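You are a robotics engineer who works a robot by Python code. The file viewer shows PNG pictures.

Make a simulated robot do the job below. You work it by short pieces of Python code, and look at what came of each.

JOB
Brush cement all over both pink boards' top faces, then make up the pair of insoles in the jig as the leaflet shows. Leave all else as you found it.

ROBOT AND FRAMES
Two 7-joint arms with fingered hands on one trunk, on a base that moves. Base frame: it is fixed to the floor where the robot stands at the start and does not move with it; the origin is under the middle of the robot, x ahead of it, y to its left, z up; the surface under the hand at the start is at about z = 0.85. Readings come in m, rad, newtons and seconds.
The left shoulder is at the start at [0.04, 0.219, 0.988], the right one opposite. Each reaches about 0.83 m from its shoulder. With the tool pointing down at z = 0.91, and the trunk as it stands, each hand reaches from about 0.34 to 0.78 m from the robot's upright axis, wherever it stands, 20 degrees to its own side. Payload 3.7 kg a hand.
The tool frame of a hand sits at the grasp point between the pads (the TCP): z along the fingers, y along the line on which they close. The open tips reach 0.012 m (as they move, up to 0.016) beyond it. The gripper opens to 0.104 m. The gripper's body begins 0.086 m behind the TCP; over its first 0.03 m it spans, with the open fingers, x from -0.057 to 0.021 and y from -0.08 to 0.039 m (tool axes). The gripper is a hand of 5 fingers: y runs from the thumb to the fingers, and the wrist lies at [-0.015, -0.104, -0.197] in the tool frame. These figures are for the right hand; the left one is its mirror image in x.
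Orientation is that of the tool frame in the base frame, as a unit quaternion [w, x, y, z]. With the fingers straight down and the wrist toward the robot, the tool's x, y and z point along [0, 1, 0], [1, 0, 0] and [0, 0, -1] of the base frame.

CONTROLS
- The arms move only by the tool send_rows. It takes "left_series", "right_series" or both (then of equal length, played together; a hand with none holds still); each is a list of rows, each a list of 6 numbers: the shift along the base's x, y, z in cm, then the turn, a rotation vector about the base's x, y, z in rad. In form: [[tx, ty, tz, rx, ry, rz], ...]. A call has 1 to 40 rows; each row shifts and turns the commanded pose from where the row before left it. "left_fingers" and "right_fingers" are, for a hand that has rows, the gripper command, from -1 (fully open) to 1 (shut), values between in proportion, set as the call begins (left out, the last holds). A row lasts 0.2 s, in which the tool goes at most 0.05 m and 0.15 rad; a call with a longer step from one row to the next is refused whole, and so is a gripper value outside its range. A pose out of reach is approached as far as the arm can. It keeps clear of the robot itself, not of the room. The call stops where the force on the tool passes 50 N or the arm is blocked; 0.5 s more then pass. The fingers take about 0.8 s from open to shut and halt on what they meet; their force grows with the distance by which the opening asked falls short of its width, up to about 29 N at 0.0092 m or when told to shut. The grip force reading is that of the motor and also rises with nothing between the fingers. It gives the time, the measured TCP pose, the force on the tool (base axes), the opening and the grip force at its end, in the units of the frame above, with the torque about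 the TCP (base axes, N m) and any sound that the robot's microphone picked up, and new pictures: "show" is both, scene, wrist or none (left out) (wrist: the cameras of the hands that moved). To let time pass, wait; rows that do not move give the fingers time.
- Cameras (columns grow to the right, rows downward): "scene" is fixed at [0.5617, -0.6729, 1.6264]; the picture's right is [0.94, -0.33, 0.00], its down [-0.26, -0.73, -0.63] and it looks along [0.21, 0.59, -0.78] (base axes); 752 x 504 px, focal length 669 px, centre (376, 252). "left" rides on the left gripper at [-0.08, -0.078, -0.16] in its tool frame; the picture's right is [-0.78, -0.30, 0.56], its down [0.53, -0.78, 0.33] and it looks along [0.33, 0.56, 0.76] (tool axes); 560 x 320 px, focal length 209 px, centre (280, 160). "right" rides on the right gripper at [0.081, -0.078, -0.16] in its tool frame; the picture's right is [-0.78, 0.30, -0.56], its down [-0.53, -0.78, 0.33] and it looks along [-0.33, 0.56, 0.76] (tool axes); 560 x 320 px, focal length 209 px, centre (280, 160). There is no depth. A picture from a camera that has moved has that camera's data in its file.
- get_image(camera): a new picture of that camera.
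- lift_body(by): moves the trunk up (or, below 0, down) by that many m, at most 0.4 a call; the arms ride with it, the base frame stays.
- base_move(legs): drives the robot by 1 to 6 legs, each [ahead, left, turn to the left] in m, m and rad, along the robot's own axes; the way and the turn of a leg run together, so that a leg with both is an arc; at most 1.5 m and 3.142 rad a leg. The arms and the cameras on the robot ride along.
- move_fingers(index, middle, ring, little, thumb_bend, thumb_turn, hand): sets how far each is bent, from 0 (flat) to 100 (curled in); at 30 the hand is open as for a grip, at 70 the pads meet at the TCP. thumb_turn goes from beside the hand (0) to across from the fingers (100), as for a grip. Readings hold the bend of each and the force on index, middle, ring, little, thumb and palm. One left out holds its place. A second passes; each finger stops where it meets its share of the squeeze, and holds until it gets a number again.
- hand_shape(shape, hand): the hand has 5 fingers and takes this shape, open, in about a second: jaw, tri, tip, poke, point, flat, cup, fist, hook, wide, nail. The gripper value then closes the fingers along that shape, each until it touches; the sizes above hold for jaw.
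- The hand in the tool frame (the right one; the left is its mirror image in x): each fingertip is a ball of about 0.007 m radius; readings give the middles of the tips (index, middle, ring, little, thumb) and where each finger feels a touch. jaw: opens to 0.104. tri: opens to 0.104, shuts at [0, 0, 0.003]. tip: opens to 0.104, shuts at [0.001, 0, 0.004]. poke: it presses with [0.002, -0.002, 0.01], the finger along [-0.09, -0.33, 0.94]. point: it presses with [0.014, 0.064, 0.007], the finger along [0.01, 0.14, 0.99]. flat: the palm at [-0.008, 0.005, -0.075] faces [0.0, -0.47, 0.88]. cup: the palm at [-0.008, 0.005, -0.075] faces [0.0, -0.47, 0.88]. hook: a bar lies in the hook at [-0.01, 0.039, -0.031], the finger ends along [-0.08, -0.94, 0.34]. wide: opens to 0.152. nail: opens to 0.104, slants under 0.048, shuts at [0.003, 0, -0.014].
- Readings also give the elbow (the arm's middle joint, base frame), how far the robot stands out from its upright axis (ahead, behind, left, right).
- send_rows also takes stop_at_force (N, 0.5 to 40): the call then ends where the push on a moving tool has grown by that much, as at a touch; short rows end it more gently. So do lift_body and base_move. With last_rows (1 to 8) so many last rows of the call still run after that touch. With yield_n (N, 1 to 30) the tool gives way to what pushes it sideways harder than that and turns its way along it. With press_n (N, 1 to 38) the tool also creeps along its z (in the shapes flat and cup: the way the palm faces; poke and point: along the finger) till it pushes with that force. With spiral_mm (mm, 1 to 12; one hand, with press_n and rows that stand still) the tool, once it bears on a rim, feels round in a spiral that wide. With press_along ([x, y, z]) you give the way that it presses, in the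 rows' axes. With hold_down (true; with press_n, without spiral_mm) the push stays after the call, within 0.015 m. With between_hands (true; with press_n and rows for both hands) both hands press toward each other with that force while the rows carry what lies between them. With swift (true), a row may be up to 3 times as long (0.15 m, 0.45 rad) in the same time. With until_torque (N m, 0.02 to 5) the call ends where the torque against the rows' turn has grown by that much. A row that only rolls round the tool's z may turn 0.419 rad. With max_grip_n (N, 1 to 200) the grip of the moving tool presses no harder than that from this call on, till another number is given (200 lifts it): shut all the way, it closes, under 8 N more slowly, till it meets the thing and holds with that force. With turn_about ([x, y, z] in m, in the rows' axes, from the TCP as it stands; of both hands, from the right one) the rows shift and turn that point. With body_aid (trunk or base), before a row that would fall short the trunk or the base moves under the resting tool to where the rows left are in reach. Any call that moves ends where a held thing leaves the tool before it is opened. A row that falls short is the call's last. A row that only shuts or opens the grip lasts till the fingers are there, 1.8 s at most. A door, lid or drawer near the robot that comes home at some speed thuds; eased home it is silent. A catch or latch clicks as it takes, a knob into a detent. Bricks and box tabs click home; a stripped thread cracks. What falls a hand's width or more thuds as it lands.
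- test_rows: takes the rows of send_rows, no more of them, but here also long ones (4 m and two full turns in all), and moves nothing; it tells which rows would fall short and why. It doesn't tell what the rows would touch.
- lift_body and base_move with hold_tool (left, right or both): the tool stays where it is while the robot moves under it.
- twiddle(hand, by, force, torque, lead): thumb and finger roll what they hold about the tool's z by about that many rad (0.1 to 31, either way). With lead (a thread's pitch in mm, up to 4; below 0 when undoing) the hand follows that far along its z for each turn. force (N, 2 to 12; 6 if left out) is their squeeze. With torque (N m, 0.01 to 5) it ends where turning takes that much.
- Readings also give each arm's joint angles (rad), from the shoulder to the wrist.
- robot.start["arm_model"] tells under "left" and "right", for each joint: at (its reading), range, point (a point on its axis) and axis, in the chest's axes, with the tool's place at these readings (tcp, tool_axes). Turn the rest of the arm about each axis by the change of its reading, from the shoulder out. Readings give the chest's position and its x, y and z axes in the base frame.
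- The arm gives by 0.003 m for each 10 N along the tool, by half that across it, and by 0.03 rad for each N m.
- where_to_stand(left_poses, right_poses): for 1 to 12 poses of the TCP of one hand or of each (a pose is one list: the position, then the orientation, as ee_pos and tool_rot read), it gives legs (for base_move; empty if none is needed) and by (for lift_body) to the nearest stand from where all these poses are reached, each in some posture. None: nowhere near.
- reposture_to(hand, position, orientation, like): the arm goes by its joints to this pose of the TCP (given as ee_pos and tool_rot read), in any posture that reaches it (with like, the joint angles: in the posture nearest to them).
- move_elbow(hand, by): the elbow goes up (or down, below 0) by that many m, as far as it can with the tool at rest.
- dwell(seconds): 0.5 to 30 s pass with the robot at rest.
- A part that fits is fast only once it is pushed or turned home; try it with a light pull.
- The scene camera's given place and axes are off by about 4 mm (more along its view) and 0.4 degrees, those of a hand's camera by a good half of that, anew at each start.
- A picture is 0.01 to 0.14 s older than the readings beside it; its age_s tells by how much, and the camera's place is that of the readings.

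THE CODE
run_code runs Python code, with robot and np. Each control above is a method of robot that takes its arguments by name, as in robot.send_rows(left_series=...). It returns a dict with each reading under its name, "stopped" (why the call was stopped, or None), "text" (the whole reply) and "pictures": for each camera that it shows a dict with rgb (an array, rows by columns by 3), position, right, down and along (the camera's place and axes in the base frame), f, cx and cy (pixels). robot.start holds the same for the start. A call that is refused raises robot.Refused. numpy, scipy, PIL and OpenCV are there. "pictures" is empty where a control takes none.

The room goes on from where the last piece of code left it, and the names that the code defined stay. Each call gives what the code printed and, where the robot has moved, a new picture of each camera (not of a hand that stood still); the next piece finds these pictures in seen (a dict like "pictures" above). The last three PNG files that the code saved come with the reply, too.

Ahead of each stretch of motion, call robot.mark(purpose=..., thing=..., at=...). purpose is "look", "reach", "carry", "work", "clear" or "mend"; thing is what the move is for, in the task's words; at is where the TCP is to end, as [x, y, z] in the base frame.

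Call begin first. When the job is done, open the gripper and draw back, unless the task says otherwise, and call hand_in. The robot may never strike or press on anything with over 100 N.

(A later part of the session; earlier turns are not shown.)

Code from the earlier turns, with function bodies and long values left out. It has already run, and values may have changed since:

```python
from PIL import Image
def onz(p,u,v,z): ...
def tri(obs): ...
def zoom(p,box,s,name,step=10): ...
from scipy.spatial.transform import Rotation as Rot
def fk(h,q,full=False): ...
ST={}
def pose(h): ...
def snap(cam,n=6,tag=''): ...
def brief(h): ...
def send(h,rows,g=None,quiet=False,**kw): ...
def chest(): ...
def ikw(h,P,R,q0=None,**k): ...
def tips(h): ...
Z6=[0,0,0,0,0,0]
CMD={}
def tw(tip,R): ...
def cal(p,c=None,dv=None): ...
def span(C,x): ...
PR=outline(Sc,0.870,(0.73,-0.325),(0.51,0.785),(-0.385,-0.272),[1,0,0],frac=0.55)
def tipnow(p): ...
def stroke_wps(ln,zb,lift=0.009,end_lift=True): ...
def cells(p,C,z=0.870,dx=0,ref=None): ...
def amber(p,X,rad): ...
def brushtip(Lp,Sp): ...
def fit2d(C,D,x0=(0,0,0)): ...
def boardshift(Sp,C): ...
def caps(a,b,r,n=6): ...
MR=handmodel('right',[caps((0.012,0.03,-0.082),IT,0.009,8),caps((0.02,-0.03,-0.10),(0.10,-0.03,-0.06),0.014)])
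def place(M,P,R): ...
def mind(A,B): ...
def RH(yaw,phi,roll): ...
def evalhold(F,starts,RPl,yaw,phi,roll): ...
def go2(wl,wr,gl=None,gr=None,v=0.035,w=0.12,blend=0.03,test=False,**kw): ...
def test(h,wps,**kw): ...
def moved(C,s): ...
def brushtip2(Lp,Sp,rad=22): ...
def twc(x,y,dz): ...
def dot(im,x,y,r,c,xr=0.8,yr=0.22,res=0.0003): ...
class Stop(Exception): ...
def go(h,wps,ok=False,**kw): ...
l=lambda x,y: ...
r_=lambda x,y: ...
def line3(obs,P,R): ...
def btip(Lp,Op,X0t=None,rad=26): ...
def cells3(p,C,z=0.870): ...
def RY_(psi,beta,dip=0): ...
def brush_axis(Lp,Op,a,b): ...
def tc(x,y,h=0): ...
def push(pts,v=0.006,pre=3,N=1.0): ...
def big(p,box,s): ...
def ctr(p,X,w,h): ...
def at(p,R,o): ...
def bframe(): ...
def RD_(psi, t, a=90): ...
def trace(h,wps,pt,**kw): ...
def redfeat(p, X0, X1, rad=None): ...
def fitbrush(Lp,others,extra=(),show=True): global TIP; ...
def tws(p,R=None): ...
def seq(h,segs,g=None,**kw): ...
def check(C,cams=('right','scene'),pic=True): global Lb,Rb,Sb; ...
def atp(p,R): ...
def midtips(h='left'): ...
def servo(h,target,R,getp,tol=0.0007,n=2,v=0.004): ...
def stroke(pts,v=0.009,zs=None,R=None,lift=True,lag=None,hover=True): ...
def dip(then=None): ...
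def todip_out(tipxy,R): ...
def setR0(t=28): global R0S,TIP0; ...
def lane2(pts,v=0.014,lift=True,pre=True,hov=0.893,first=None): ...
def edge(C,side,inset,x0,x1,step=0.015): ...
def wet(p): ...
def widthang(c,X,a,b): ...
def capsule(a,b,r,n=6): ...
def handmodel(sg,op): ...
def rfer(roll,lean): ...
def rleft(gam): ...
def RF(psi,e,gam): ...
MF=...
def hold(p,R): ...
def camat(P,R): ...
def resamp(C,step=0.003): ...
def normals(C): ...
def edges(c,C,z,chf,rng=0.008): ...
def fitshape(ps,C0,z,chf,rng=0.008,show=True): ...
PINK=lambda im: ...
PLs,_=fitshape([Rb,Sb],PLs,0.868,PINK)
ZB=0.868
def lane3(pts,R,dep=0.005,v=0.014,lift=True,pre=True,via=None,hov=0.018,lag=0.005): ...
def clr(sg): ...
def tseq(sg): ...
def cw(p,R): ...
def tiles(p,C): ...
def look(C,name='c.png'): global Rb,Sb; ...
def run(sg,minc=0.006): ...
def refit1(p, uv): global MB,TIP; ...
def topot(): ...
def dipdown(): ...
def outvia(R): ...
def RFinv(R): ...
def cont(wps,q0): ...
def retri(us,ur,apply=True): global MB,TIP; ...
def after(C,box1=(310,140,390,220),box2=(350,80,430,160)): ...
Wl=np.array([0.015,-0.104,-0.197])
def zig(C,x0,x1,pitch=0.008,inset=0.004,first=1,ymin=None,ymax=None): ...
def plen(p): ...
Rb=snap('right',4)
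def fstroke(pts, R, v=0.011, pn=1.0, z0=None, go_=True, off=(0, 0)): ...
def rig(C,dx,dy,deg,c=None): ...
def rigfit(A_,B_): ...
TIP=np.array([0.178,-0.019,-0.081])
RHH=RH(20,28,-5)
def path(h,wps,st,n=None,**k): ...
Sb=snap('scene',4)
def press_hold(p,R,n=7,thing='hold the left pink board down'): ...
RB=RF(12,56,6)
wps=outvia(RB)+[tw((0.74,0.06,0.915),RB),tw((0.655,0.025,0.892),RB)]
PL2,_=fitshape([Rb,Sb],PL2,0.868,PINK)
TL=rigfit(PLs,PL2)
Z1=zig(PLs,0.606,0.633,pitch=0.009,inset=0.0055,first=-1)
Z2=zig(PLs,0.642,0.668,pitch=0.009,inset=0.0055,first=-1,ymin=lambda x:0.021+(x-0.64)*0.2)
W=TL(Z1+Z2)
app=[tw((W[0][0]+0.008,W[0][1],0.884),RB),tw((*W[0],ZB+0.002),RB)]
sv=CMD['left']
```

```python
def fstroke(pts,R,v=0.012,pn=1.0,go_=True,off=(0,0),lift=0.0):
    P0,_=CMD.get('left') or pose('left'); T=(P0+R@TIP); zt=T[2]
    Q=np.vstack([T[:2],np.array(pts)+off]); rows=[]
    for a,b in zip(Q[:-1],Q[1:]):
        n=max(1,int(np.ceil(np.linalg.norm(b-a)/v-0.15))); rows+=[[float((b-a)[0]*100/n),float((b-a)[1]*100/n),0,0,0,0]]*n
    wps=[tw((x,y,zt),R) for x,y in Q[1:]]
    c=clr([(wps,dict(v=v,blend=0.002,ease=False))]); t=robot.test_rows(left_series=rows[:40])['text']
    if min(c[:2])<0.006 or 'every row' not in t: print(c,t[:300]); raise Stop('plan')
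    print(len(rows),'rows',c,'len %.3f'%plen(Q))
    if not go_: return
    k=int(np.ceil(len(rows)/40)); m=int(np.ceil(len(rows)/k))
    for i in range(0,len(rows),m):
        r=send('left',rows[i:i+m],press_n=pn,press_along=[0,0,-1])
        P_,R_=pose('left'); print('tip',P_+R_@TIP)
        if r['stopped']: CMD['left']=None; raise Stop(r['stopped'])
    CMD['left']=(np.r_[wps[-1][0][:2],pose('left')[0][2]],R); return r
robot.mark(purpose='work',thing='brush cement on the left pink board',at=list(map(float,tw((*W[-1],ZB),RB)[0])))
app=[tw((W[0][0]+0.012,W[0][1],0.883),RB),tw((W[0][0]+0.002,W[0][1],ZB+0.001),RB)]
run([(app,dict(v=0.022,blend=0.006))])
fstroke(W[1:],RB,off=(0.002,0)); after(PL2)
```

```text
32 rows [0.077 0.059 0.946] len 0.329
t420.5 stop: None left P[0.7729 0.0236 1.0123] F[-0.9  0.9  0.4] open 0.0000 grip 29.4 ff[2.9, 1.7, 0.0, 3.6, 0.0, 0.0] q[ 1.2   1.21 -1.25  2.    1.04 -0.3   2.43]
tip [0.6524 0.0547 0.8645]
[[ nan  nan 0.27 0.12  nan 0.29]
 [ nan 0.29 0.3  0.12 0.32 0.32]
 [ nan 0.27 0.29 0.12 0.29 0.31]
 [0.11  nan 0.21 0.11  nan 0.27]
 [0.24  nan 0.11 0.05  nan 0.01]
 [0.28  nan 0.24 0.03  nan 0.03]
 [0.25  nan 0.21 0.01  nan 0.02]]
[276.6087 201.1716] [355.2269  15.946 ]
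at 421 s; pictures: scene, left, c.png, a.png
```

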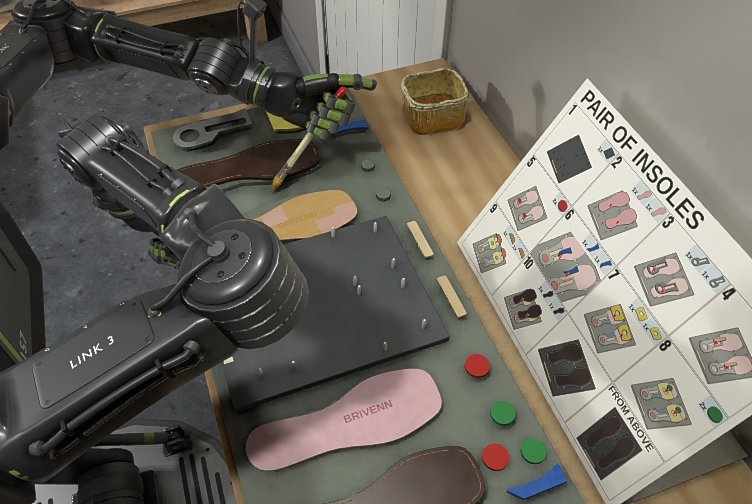

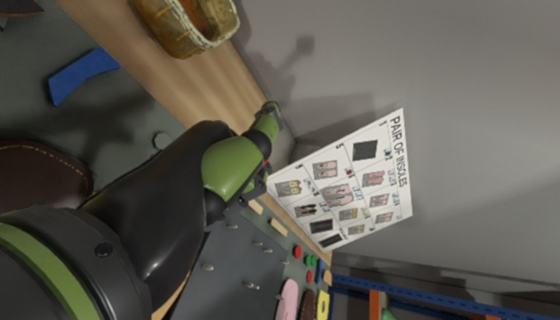

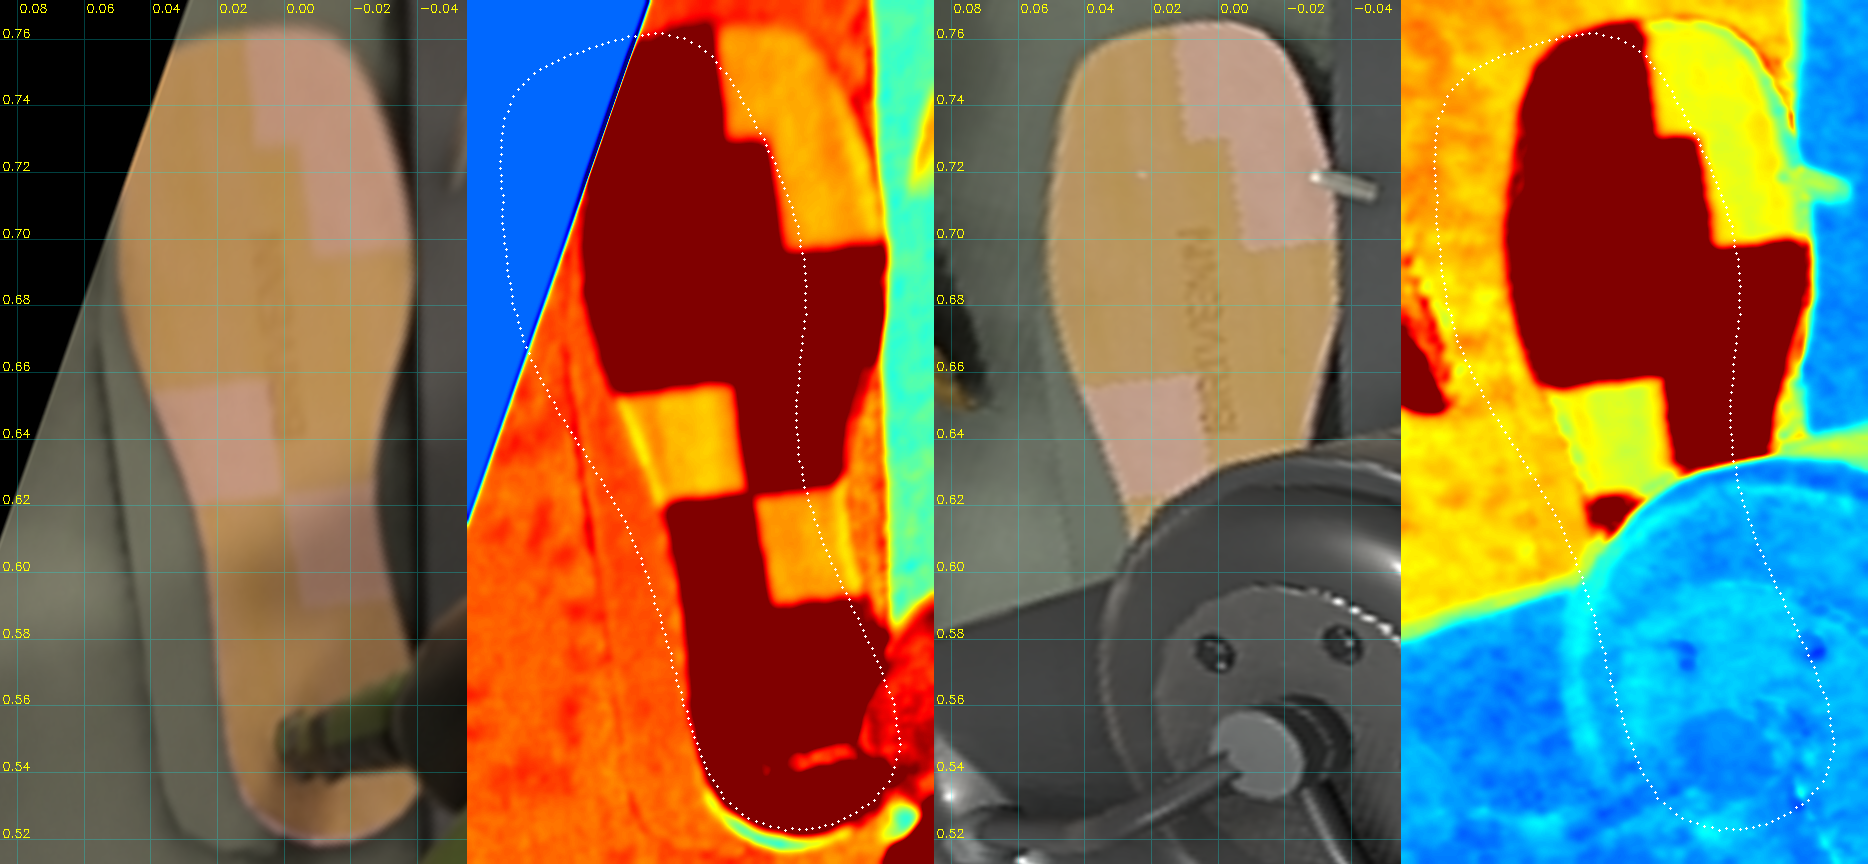

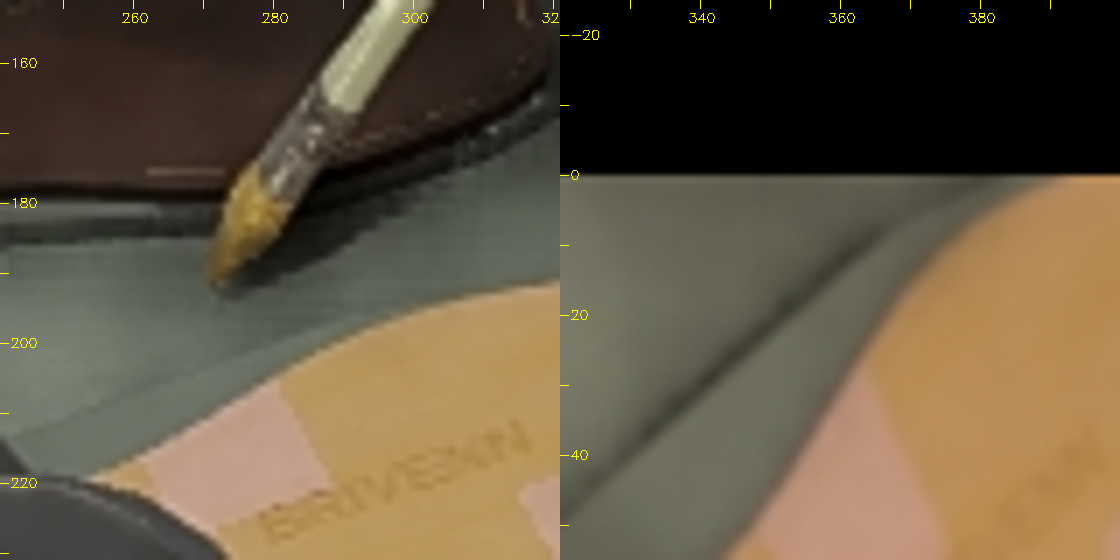

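```python
Image.fromarray(zoom(Sb,(250,55,390,215),6,None)).save('a.png')
print(brief('left'),ST['left_touch'],ST['left_bend'],ST['left_fingertips']); print(brief('right'))
P_,R_=pose('left'); cS=cal(Sb)
for z in (0.859,0.867,0.875): X=onz(cS,272,192,z); print(X,(X-P_)@R_)
G=rig(PL2,0,0,-8,c=(0.544,-0.002)); PL3,_=fitshape([Rb,Sb],G,0.868,PINK); TL=rigfit(PLs,PL3)
Lb=snap('left',4); Image.fromarray(big(Lb,(160,80,340,240),5)).save('b.png')
```

```text
left P[0.7729 0.0236 1.0123] F[-0.9  0.9  0.4] open 0.0000 grip 29.4 ff[2.9, 1.7, 0.0, 3.6, 0.0, 0.0] q[ 1.2   1.21 -1.25  2.    1.04 -0.3   2.43] [[-0.0105, 0.0145, -0.0577], [0.0113, 0.0008, -0.0636], None, [0.044, 0.0049, -0.0679], None] [100.0, 100.0, 100.0, 100.0, 82.0, 13.0] [[-0.0081, -0.0009, -0.0655], [0.0091, -0.0028, -0.0679], [0.0278, -0.0055, -0.0758], [0.0441, -0.0073, -0.0783], [-0.039, 0.0529, -0.0443]]
right P[ 0.4518 -0.0498  0.8941] F[-1.6 -0.5  6.4] open 0.1516 grip 4.1 ff[6.6, 0.0, 0.0, 0.1, 0.1, 0.0] q[ 1.85 -0.09 -1.61  1.98  1.64 -1.49  1.67]
[0.651  0.0819 0.859 ] [ 0.1751 -0.0123 -0.1046]
[0.65  0.074 0.867] [ 0.1701 -0.019  -0.0971]
[0.6491 0.0661 0.875 ] [ 0.1652 -0.0258 -0.0897]
shift [ 0.0002 -0.0002 -1.6407] med res 0.0006 mean 0.0004 n 281
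at 421 s; pictures: a.png, b.png
```

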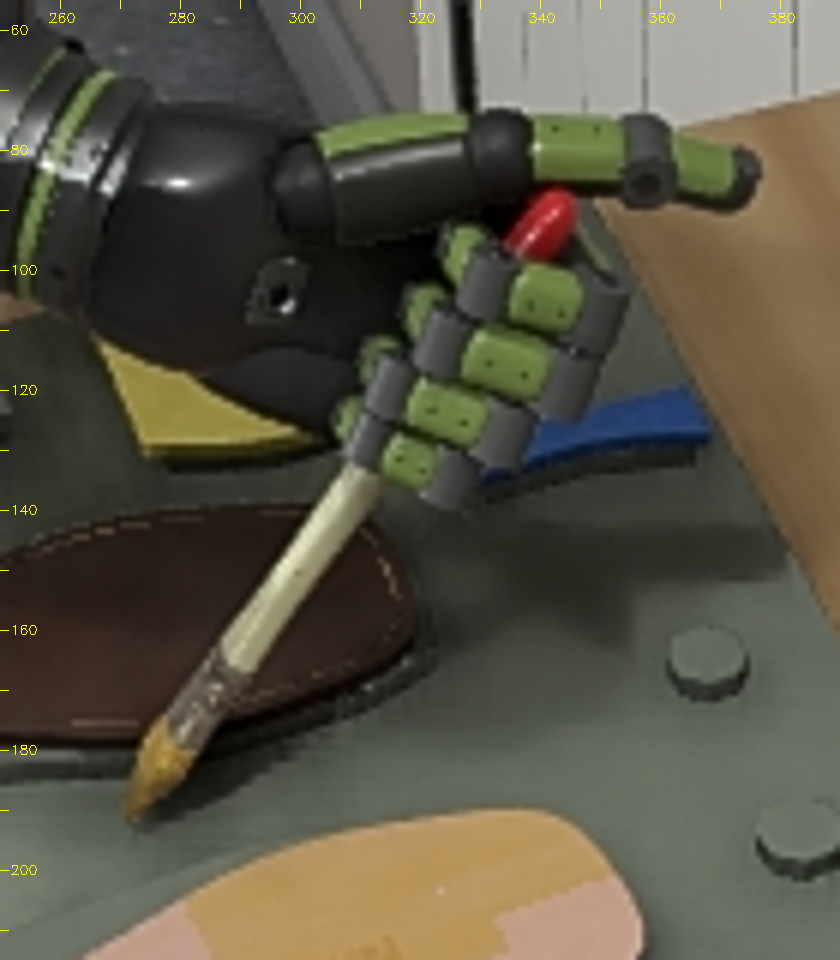

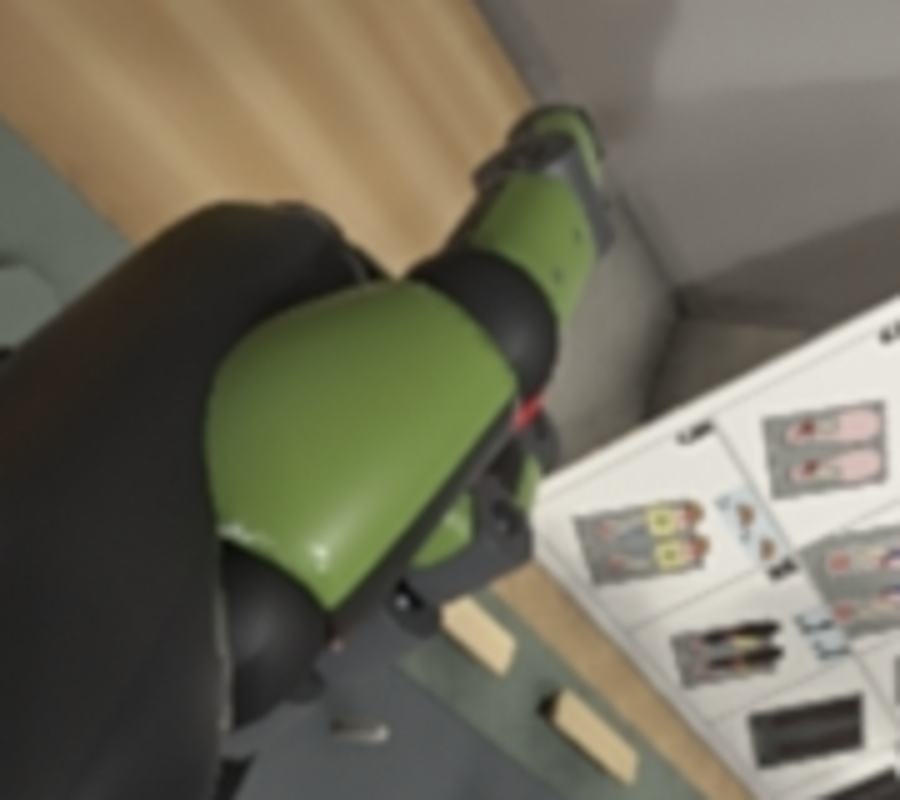

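```python
TIP=np.array([0.173,-0.015,-0.101]); dT=TIP-np.array([-0.008,0.010,-0.057]); dT/=np.linalg.norm(dT); MB=capsule(TIP-dT*0.012,TIP-dT*0.14,0.007,12)
CMD['left']=(pose('left')[0],RB); T0=CMD['left'][0]+RB@TIP; print(T0)
RB2=RF(2,55,6)
wps=[tw(T0+[0.002,0,0.026],RB),tw((0.645,0.015,0.888),RB2)]
robot.mark(purpose='mend',thing='brush back over the left pink board',at=list(map(float,wps[-1][0])))
run([(wps,dict(v=0.025,blend=0.01))]); print(brief('left'),ST['left_elbow'])
after(PL3)
```

```text
[0.6502 0.0775 0.8627]
left P[ 0.7595 -0.0607  1.0365] F[0.  0.3 0.8] open 0.0000 grip 28.9 ff[2.9, 1.7, 0.0, 3.6, 0.1, 0.0] q[ 1.31  1.04 -1.28  1.99  1.2  -0.38  2.31] [0.4333, 0.3372, 1.0361]
[[0.26  nan 0.11 0.28  nan 0.11]
 [0.26 0.41 0.1  0.29 0.32 0.1 ]
 [0.27 0.3  0.27 0.3  0.32 0.3 ]
 [0.1   nan 0.26 0.1   nan 0.28]
 [0.27  nan 0.1  0.02  nan 0.01]
 [0.28  nan 0.25 0.03  nan 0.02]
 [0.25  nan 0.21 0.01  nan 0.01]]
[277.2475 210.4159] [381.3559  45.0254]
at 422 s; pictures: scene, left, c.png, a.png
```

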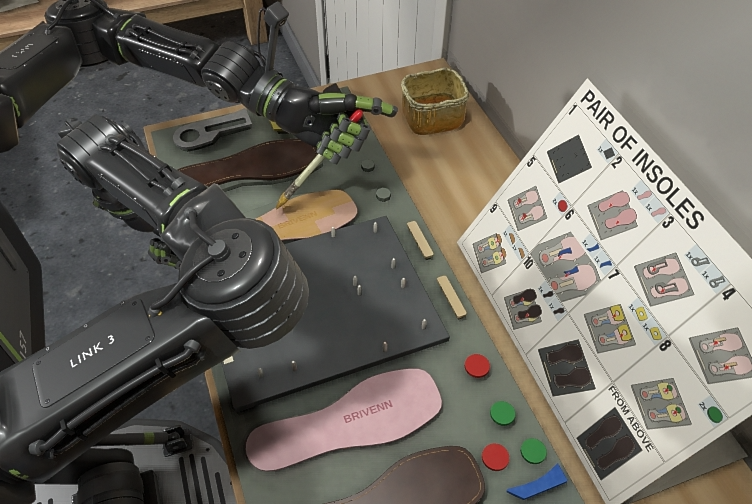

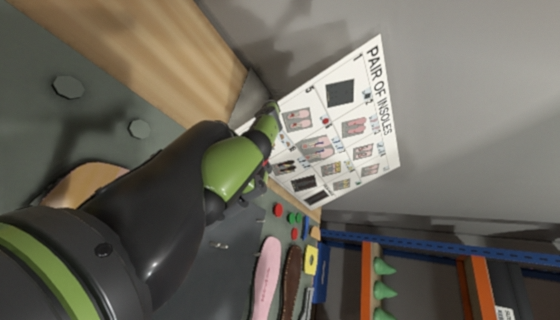

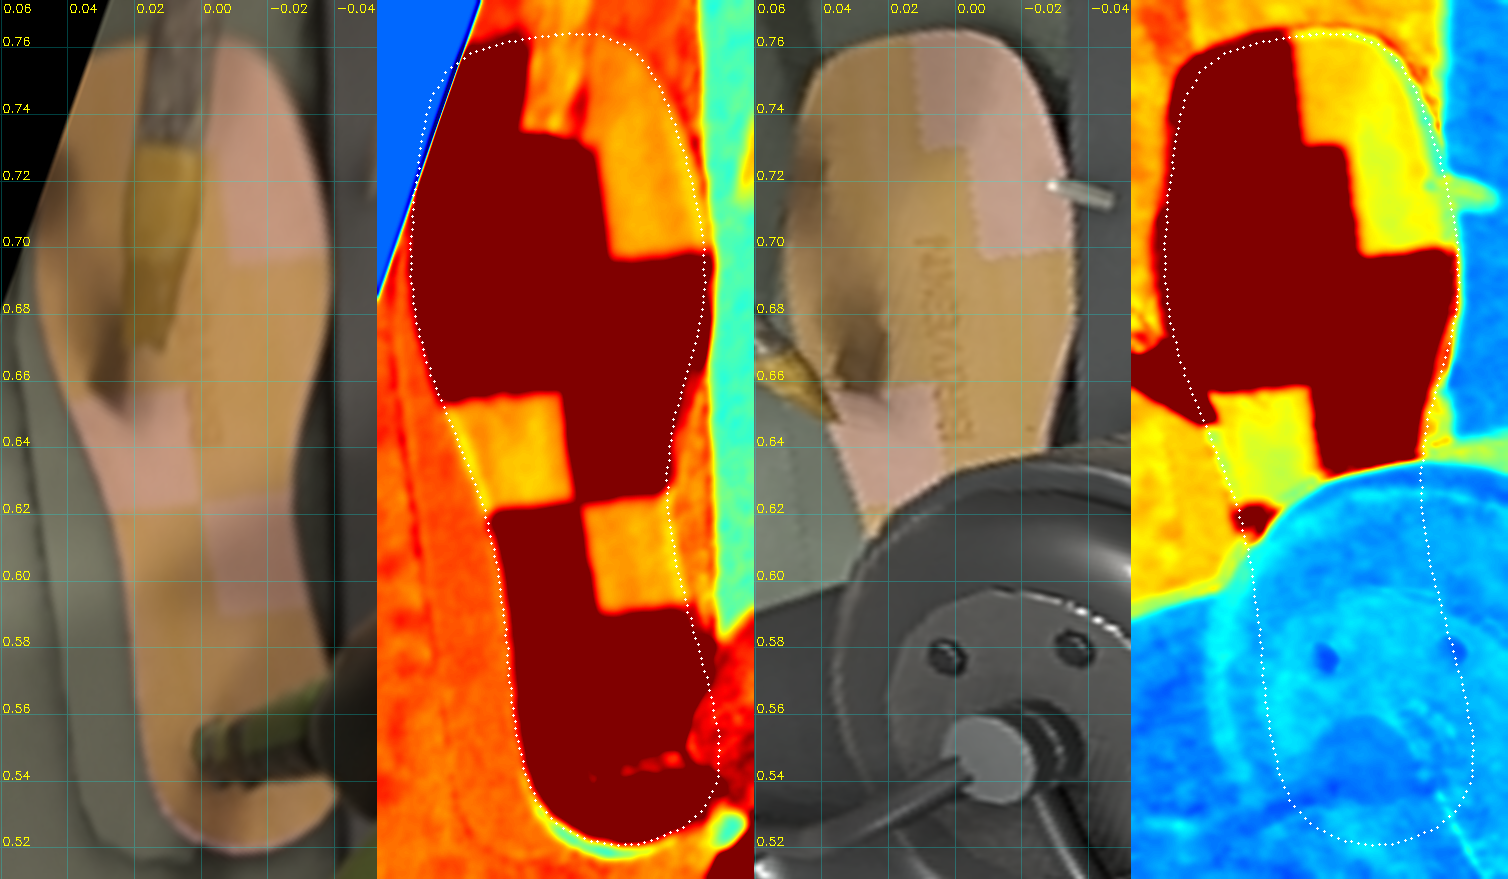

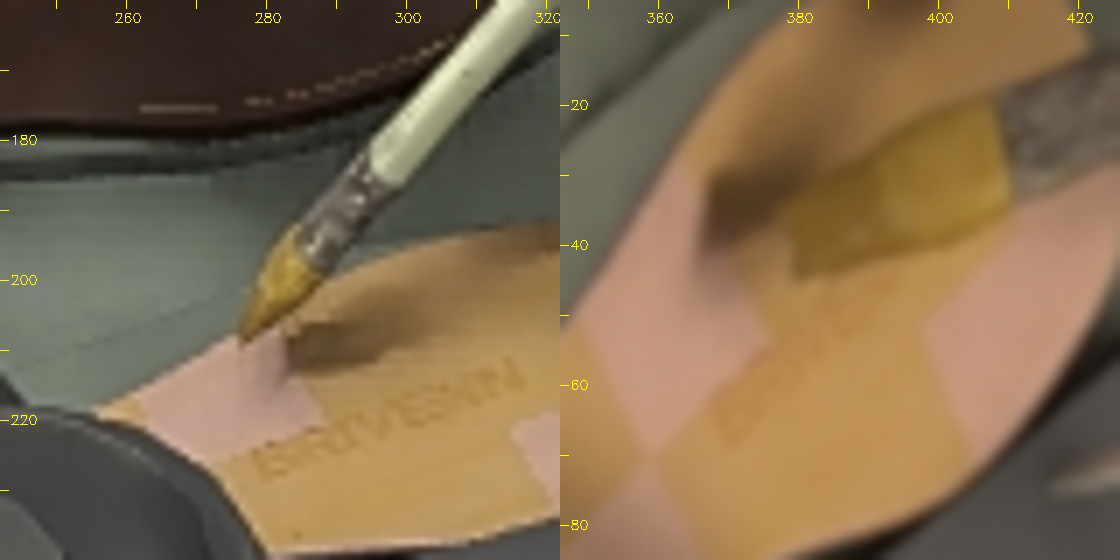

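```python
retri((276.5,207),(378.3,39.8))
for a,b in (((276.7,204.7),(377.3,35)),((276.3,209.5),(379.3,44.5))): print(tri([(cal(Sb),*a),(cal(Rb),*b)]))
dT=TIP-np.array([-0.008,0.010,-0.057]); dT/=np.linalg.norm(dT)
def drag(pts,R,z0=0.0,v=0.012,hov=0.012,off=(0.002,0),via=(),pn=1.0):
    pts=np.array(pts,float)+off
    P0,R0_=CMD.get('left') or pose('left'); T=P0+R0_@TIP; w=[]
    if T[2]<ZB+0.008: w.append(tw((T[0]+0.002,T[1],ZB+hov),R0_))
    w+=list(via)+[tw((pts[0][0]+0.001,pts[0][1],ZB+hov),R),tw((*pts[0],ZB+z0),R)]
    run([(w,dict(v=0.025,blend=0.006))])
    return fstroke(pts[1:],R,v=v,pn=pn)
robot.mark(purpose='work',thing='brush cement on the left pink board',at=list(map(float,tw((0.657,0.02,ZB),RB2)[0])))
drag([(0.588,-0.019),(0.61,-0.0155),(0.629,-0.014)],RB2,z0=-0.001)
drag([(0.620,0.013),(0.659,0.021)],RB2,z0=-0.001)
after(PL3)
```

```text
tip [ 0.1726 -0.0135 -0.1078] old [ 0.173 -0.015 -0.101] [array([-0.2,  0.5]), array([ 0.5, -0.7])]
(array([0.6476, 0.0251, 0.8871]), [array([-0.2,  0.5]), array([ 0.4, -0.7])])
(array([0.6446, 0.0152, 0.8878]), [array([-0.1,  0.4]), array([ 0.4, -0.6])])
4 rows [0.072 0.062 0.945] len 0.041
t425.6 stop: None left P[ 0.7446 -0.0947  1.0167] F[ 0.5 -0.1  0.6] open 0.0000 grip 29.0 ff[3.6, 1.4, 0.1, 2.5, 0.0, 0.0] q[ 1.18  0.95 -1.19  2.05  0.9  -0.46  2.53]
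tip [ 0.6303 -0.0132  0.8687]
4 rows [0.117 0.095 0.945] len 0.040
t428.1 stop: None left P[ 0.7744 -0.0596  1.016 ] F[0.2 0.4 0.9] open 0.0000 grip 28.8 ff[3.6, 1.4, 0.1, 2.5, 0.2, 0.0] q[ 1.26  1.   -1.28  1.92  1.23 -0.35  2.22]
tip [0.6603 0.0215 0.8677]
[[0.26  nan 0.1  0.28  nan 0.11]
 [0.26 0.33 0.1  0.29 0.32 0.1 ]
 [0.28 0.3  0.28 0.32 0.31 0.3 ]
 [0.25  nan 0.26 0.27  nan 0.29]
 [0.28  nan 0.24 0.02  nan 0.01]
 [0.28  nan 0.32 0.02  nan 0.02]
 [0.25  nan 0.23 0.01  nan 0.01]]
[286.649  213.4494] [371.9599  39.2816]
at 428 s; pictures: scene, left, c.png, a.png
```

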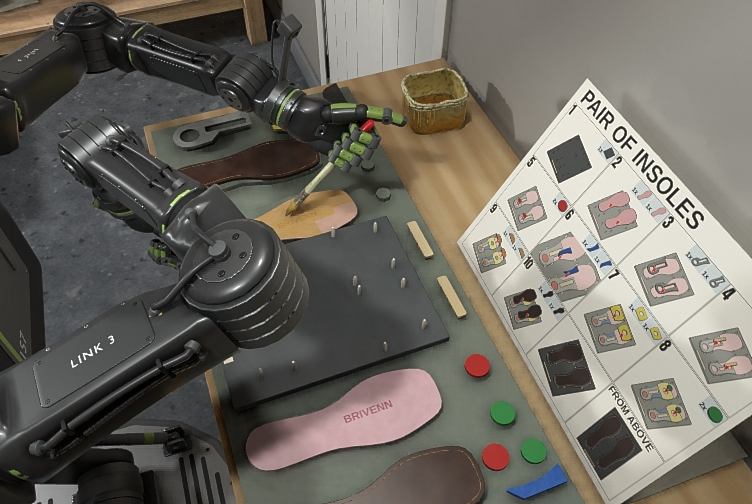

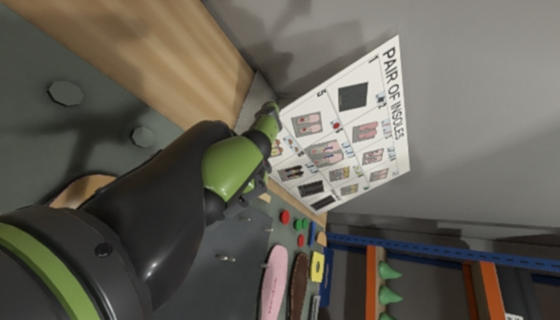

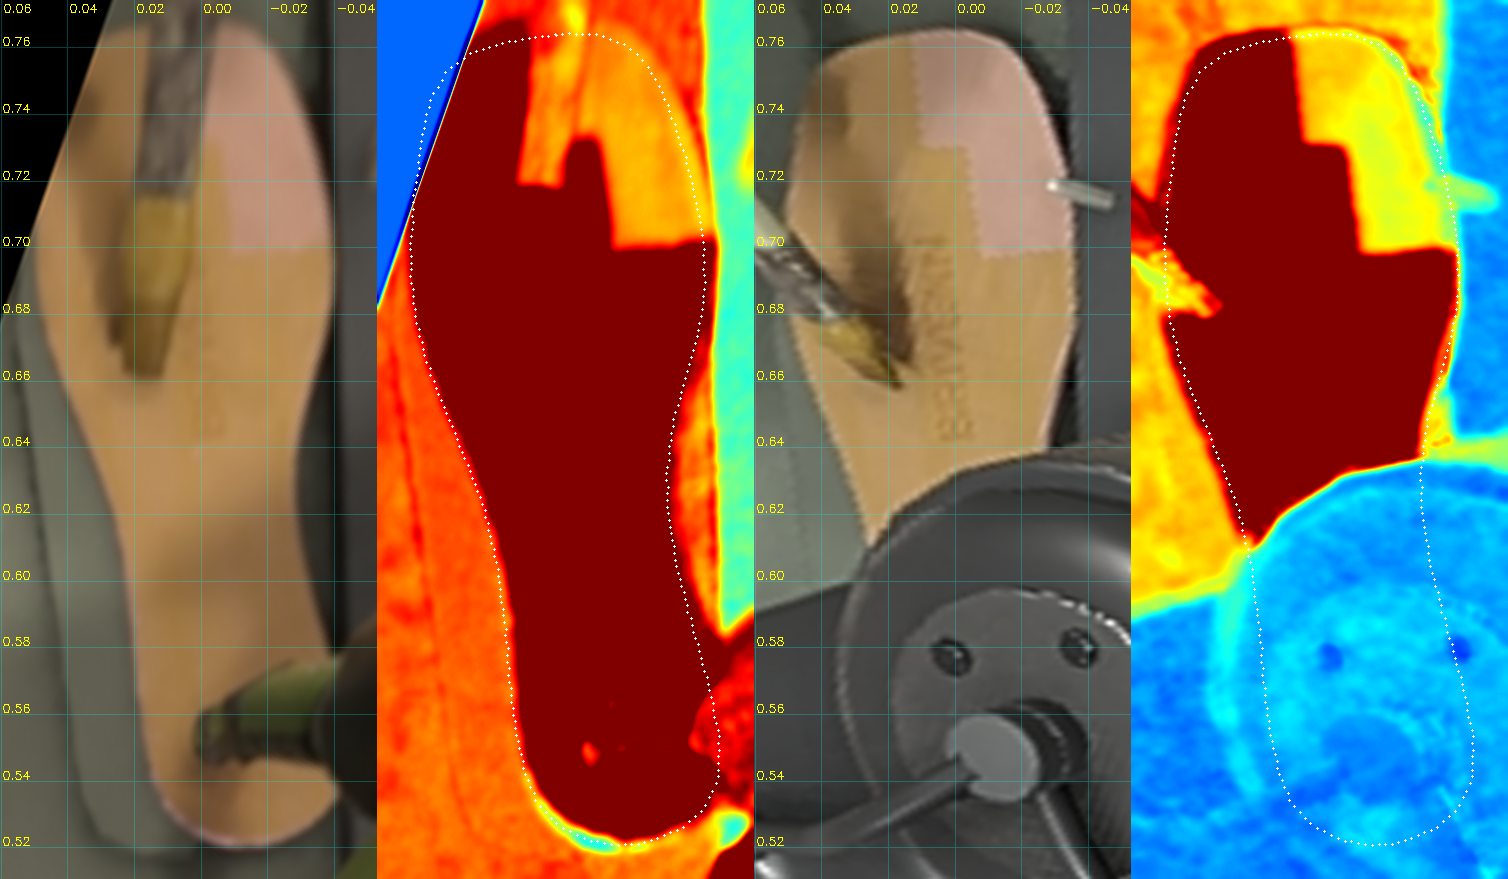

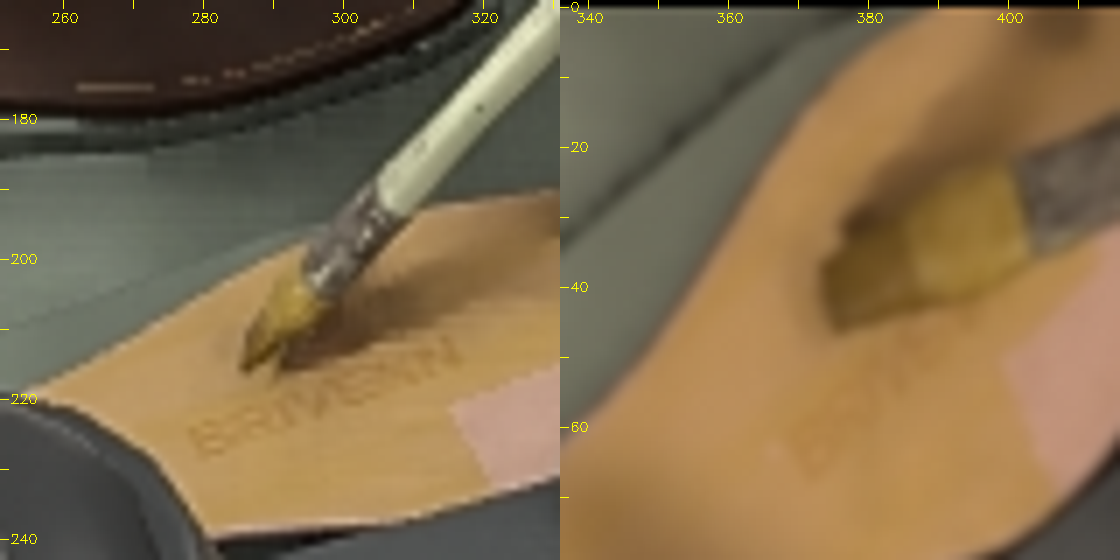

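```python
robot.mark(purpose='work',thing='brush cement on the left pink board',at=list(map(float,tw((0.762,0.0,ZB),RB2)[0])))
drag([(0.696,-0.012),(0.73,-0.008),(0.760,0.002)],RB2,z0=-0.001)
after(PL3)
```

```text
6 rows [0.158 0.169 0.945] len 0.066
t431.2 stop: None left P[ 0.8766 -0.0792  1.0168] F[-1.2 -0.5  0.9] open 0.0000 grip 28.7 ff[3.4, 1.4, 0.0, 2.6, 0.3, 0.0] q[ 1.3   0.72 -1.24  1.46  1.67 -0.41  1.69]
tip [0.7626 0.0026 0.8688]
[[0.27  nan 0.26 0.29  nan 0.28]
 [0.26 0.28 0.26 0.29 0.31 0.28]
 [0.28 0.3  0.28 0.31 0.32 0.3 ]
 [0.25  nan 0.26 0.27  nan 0.28]
 [0.28  nan 0.24 0.02  nan 0.01]
 [0.28  nan 0.25 0.03  nan 0.02]
 [0.24  nan 0.22 0.01  nan 0.01]]
[354.0345 205.4797] [425.6622  22.2217]
at 431 s; pictures: scene, left, c.png, a.png
```

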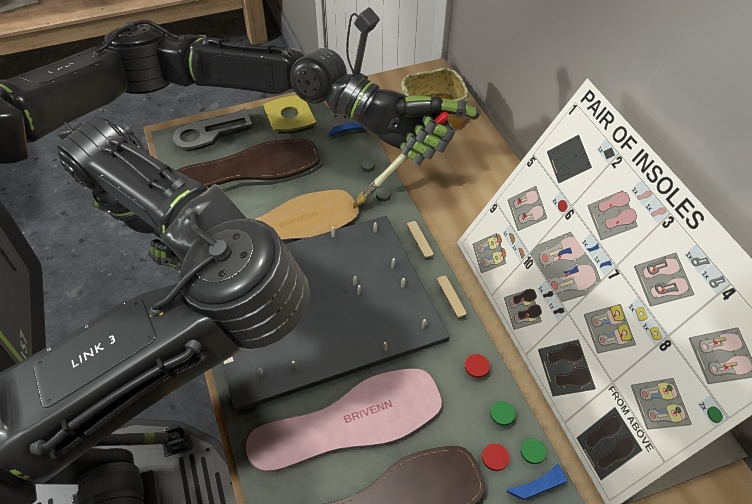

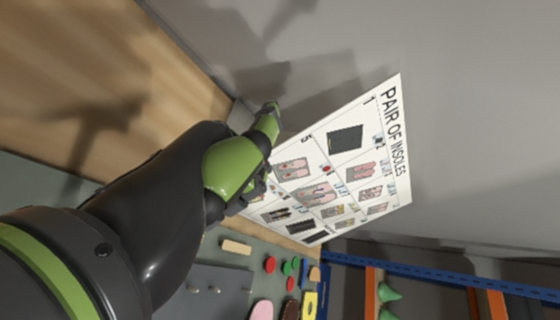

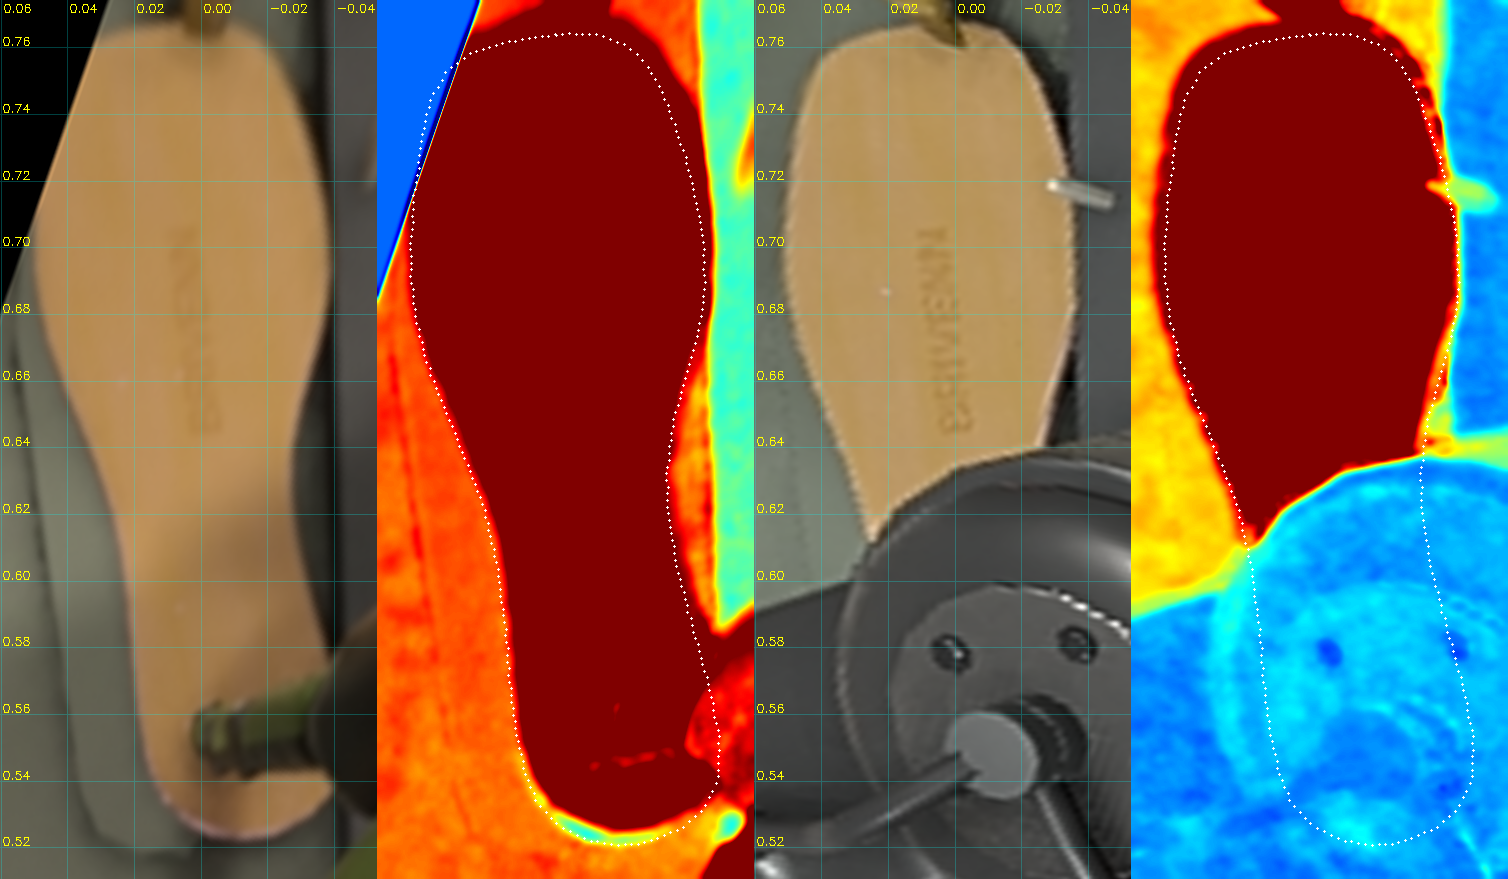

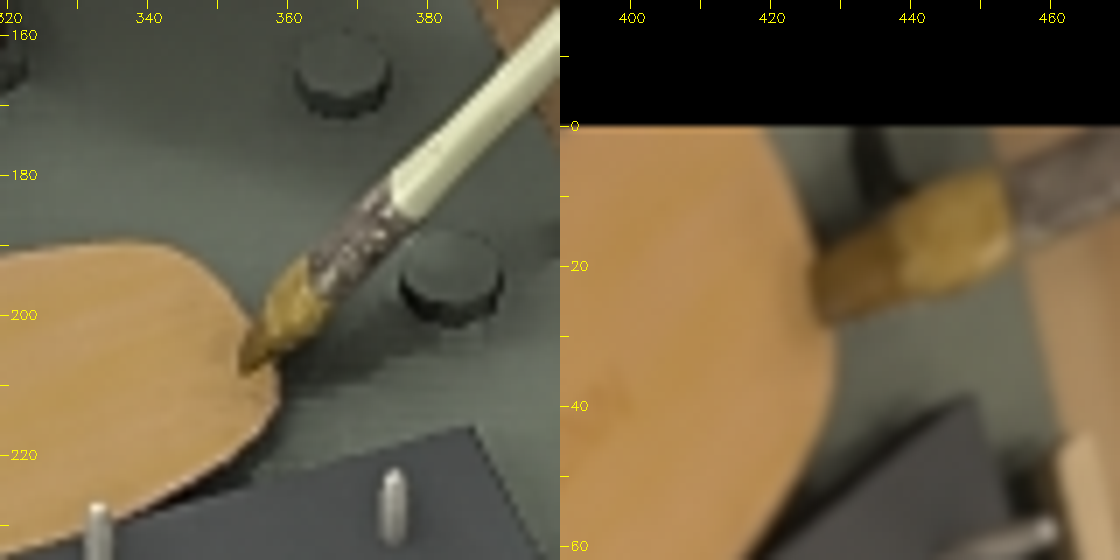

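```python
Lb=snap('left',3); cS=cal(Sb)
A0=onz(cS,459,243,0.851); A1=onz(cS,611,502,0.851); o=tri([(cS,588,79),(cal(Lb),400,73)]); A2=o[0]; print(A0,A1,o)
nL=np.cross(A1-A0,A2-A0); nL/=np.linalg.norm(nL); nL*=np.sign(-nL[0]); print(nL)
def leafclr(W):
    # spheres (x,y,z,r) against the leaflet rectangle
    u=(A1-A0); Lu=np.linalg.norm(u); u/=Lu; v=np.cross(nL,u); v*=np.sign(v[2]); Lv=(A2-A0)@v
    d=W[:,:3]-A0; a=np.clip(d@u,0,Lu); b=np.clip(d@v,0,Lv)
    return (np.linalg.norm(d-a[:,None]*u-b[:,None]*v,axis=1)-W[:,3]).min()
PR,_=fitshape([Sb],PR,0.868,PINK)
for x in np.arange(0.525,0.765,0.02): print('%.3f'%x,np.round(span(PR,x),4))
print(RB2@dT)
for o in [(2,55,6),(8,55,6),(8,55,-5),(15,55,0),(8,60,6)]:
    R=RF(*o); print(o,np.round(R@dT,2),'leaf %.3f'%leafclr(place(MF,*tw((0.762,-0.33,0.868),R))))
    for x in (0.53,0.76):
        s=cont([tw((0.70,-0.1,0.93),R),tw((x,-0.33,0.868),R)],ST['left_joint angles'])[-1]; print('   ',x,np.round(s,2))
for yaw in (60,75,90):
    Rh=RH(yaw,28,-5); ph=hold((0.535,-0.343),Rh)[0]; s=ikw('right',ph,Rh); M=place(MR,ph,Rh)
    print(yaw,np.round(s[0],2),'%.3f %.2f'%(s[1],s[2]),np.round(s[3],2),[round(mind(place(MF,*tw((0.555,-0.355,0.868),RF(*o))),M),3) for o in [(2,55,6),(8,55,6),(8,55,-5),(15,55,0)]])
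```

```text
[ 0.893  -0.1068  0.851 ] [ 0.9018 -0.5186  0.851 ] (array([ 1.04  , -0.1072,  1.114 ]), [array([ 0. , -0.1]), array([-0.1,  0.1])])
[-0.8727 -0.0188  0.4879]
shift [0.0006 0.0008 0.0453] med res 0.0004 mean 0.0004 n 190
0.525 [-0.3475 -0.3169]
0.545 [-0.3615 -0.3043]
0.565 [-0.3627 -0.3047]
0.585 [-0.3614 -0.3068]
0.605 [-0.3608 -0.3086]
0.625 [-0.3616 -0.3076]
0.645 [-0.3656 -0.302 ]
0.665 [-0.3706 -0.2932]
0.685 [-0.3734 -0.287 ]
0.705 [-0.3725 -0.2859]
0.725 [-0.3679 -0.2877]
0.745 [-0.3617 -0.2921]
[-0.6131  0.1209 -0.7807]
(2, 55, 6) [-0.61  0.12 -0.78] leaf 0.047
    0.53 [ 1.11 -0.05 -1.3   1.86  0.13 -1.14  3.    0.    0.94]
    0.76 [ 1.39 -0.17 -1.33  0.86  0.78 -0.39  2.51  0.    1.03]
(8, 55, 6) [-0.62  0.06 -0.78] leaf 0.045
    0.53 [ 1.05 -0.08 -1.27  1.88  0.04 -1.26  3.    0.    0.93]
    0.76 [ 1.35 -0.17 -1.26  0.92  0.51 -0.5   2.72  0.    1.01]
(8, 55, -5) [-0.6   0.07 -0.8 ] leaf 0.051
    0.53 [ 1.   -0.01 -1.23  1.91  0.08 -1.02  2.96  0.    0.91]
    0.76 [ 1.35 -0.12 -1.3   0.92  0.85 -0.29  2.45  0.    1.01]
(15, 55, 0) [-0.61 -0.01 -0.79] leaf 0.047
    0.53 [ 0.98 -0.07 -1.23  1.92 -0.05 -1.26  3.    0.    0.91]
    0.76 [ 1.29 -0.13 -1.2   1.    0.36 -0.53  2.81  0.    1.  ]
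(8, 60, 6) [-0.55  0.07 -0.83] leaf 0.065
    0.53 [ 1.07 -0.09 -1.31  1.91 -0.04 -1.28  3.    0.    0.93]
    0.76 [ 1.29 -0.15 -1.21  1.02  0.34 -0.54  2.74  0.    1.  ]
60 [ 1.79  1.41 -1.6   2.44  1.67 -1.5  -0.06] 0.000 0.07 [ 0.33 -0.67  1.09] [np.float64(0.046), np.float64(0.048), np.float64(0.046), np.float64(0.054)]
75 [ 1.77  1.38 -1.6   2.35  1.7  -1.49 -0.37] 0.000 0.16 [ 0.34 -0.67  1.09] [np.float64(0.034), np.float64(0.037), np.float64(0.034), np.float64(0.041)]
90 [ 1.76  1.32 -1.61  2.26  1.74 -1.48 -0.67] 0.000 0.25 [ 0.36 -0.67  1.1 ] [np.float64(0.022), np.float64(0.025), np.float64(0.022), np.float64(0.03)]
at 431 s; pictures: none, as the robot has not moved
```

```python
from scipy.optimize import least_squares
def ikq3(h,P,R,q3,q0):
    c,A=chest(); Pc=A.T@(np.array(P)-c); Rc=A.T@R
    def f(x):
        q=np.r_[x[:2],q3,x[2:]]; p,r=fk(h,q); return np.r_[(p-Pc)*3,Rot.from_matrix(r@Rc.T).as_rotvec()]
    s=least_squares(f,np.r_[q0[:2],q0[3:]]); q=np.r_[s.x[:2],q3,s.x[2:]]
    el=ikw(h,P,R,q,it=1)[3]
    return q,np.abs(s.fun).max(),el
q0=np.array([1.4,0.0,-1.5,1.5,1.2,-0.5,2.0])
for o in [(0,55,6),(-10,55,6),(-20,55,6),(-10,55,-10),(0,55,-15),(0,55,-25),(-10,55,-20),(-20,55,-10),(-10,50,0),(0,48,-10)]:
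    R=RF(*o); print(o,np.round(R@dT,2))
    for x in (0.53,0.65,0.76):
        P=tw((x,-0.33,0.868),R)[0]; q,e,el=ikq3('left',P,R,-1.5,q0); print('    ',x,np.round(q,2),'%.3f'%e,np.round(el,2),np.round(P+R@Wl,2))
```

```text
(0, 55, 6) [-0.61  0.14 -0.78]
     0.53 [ 1.36 -0.01 -1.5   1.85  0.2  -1.05  3.29] 0.000 [0.57 0.05 1.01] [ 0.51 -0.23  1.05]
     0.65 [ 1.43 -0.   -1.5   1.44  0.36 -0.66  3.15] 0.000 [0.58 0.05 1.03] [ 0.63 -0.23  1.05]
     0.76 [ 1.47 -0.17 -1.5   0.84  0.93 -0.3   2.55] 0.000 [0.57 0.   1.05] [ 0.74 -0.23  1.05]
(-10, 55, 6) [-0.57  0.25 -0.78]
     0.53 [ 1.37  0.01 -1.5   1.81  0.29 -0.84  3.19] 0.000 [0.57 0.06 1.02] [ 0.53 -0.23  1.05]
     0.65 [ 1.44 -0.01 -1.5   1.38  0.59 -0.46  2.9 ] 0.000 [0.58 0.05 1.04] [ 0.65 -0.23  1.05]
     0.76 [ 1.48 -0.22 -1.5   0.7   1.87 -0.28  1.59] 0.000 [ 0.57 -0.01  1.05] [ 0.76 -0.23  1.05]
(-20, 55, 6) [-0.52  0.34 -0.78]
     0.53 [ 1.38  0.01 -1.5   1.75  0.44 -0.63  3.03] 0.000 [0.57 0.06 1.02] [ 0.55 -0.23  1.05]
     0.65 [ 1.44 -0.03 -1.5   1.29  1.07 -0.32  2.4 ] 0.000 [0.58 0.04 1.04] [ 0.67 -0.23  1.05]
     0.76 [ 1.49 -0.31 -1.5   0.47  2.48 -0.48  0.93] 0.000 [ 0.56 -0.04  1.05] [ 0.78 -0.23  1.05]
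(-10, 55, -10) [-0.54  0.25 -0.8 ]
     0.53 [ 1.34  0.09 -1.5   1.78  0.29 -0.45  3.18] 0.000 [0.57 0.08 1.  ] [ 0.56 -0.21  1.03]
     0.65 [ 1.4   0.03 -1.5   1.31  1.44 -0.15  2.07] 0.000 [0.57 0.06 1.03] [ 0.68 -0.21  1.03]
     0.76 [ 1.46 -0.27 -1.5   0.46  2.84 -0.55  0.66] 0.000 [ 0.56 -0.03  1.04] [ 0.79 -0.21  1.03]
(0, 55, -15) [-0.56  0.15 -0.81]
     0.53 [ 1.3   0.12 -1.5   1.85  0.09 -0.56  3.37] 0.000 [0.57 0.09 0.99] [ 0.55 -0.2   1.02]
     0.65 [ 1.38  0.08 -1.5   1.39  0.47 -0.17  3.05] 0.000 [0.57 0.08 1.02] [ 0.67 -0.2   1.02]
     0.76 [ 1.44 -0.16 -1.5   0.69 -0.29  0.33  3.82] 0.000 [0.57 0.01 1.04] [ 0.78 -0.2   1.02]
(0, 55, -25) [-0.54  0.15 -0.83]
     0.53 [ 1.28  0.16 -1.5   1.8  -0.04 -0.32  3.49] 0.000 [0.56 0.1  0.99] [ 0.57 -0.19  1.01]
     0.65 [ 1.36  0.08 -1.5   1.32 -0.09  0.09  3.61] 0.000 [0.57 0.08 1.01] [ 0.69 -0.19  1.01]
     0.76 [ 1.42 -0.22 -1.5   0.48  3.11 -0.62  0.45] 0.000 [ 0.56 -0.01  1.03] [ 0.8  -0.19  1.01]
(-10, 55, -20) [-0.52  0.24 -0.82]
     0.53 [ 1.31  0.12 -1.5   1.73  0.34 -0.21  3.13] 0.000 [0.57 0.09 1.  ] [ 0.58 -0.2   1.01]
     0.65 [ 1.38  0.03 -1.5   1.22 -0.35  0.24  3.87] 0.000 [0.57 0.06 1.02] [ 0.7  -0.2   1.01]
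     0.76 [ 1.45 -0.4  -1.5   0.13  3.04 -0.88  0.5 ] 0.014 [ 0.54 -0.07  1.04] [ 0.81 -0.2   1.01]
(-20, 55, -10) [-0.49  0.34 -0.8 ]
     0.53 [ 1.35  0.07 -1.5   1.69  0.72 -0.26  2.76] 0.000 [0.57 0.08 1.01] [ 0.58 -0.22  1.03]
     0.65 [ 1.41 -0.02 -1.5   1.17  2.48 -0.29  1.02] 0.000 [0.57 0.05 1.03] [ 0.7  -0.22  1.03]
     0.76 [ 1.48 -0.43 -1.5   0.13  2.91 -0.87  0.56] 0.026 [ 0.54 -0.07  1.05] [ 0.81 -0.22  1.03]
(-10, 50, 0) [-0.63  0.26 -0.73]
     0.53 [ 1.37  0.04 -1.5   1.75  0.4  -0.66  3.17] 0.000 [0.57 0.07 1.01] [ 0.56 -0.22  1.04]
     0.65 [ 1.43 -0.01 -1.5   1.28  0.96 -0.33  2.61] 0.000 [0.58 0.05 1.03] [ 0.68 -0.22  1.04]
     0.76 [ 1.48 -0.33 -1.5   0.4   2.48 -0.47  1.04] 0.000 [ 0.55 -0.05  1.05] [ 0.79 -0.22  1.04]
(0, 48, -10) [-0.67  0.15 -0.73]
     0.53 [ 1.33  0.1  -1.5   1.8   0.24 -0.62  3.35] 0.000 [0.57 0.09 1.  ] [ 0.56 -0.21  1.02]
     0.65 [ 1.4   0.04 -1.5   1.33  0.73 -0.26  2.89] 0.000 [0.57 0.07 1.02] [ 0.68 -0.21  1.02]
     0.76 [ 1.45 -0.24 -1.5   0.52  2.62 -0.38  0.99] 0.000 [ 0.56 -0.02  1.04] [ 0.79 -0.21  1.02]
at 431 s; pictures: none, as the robot has not moved
```

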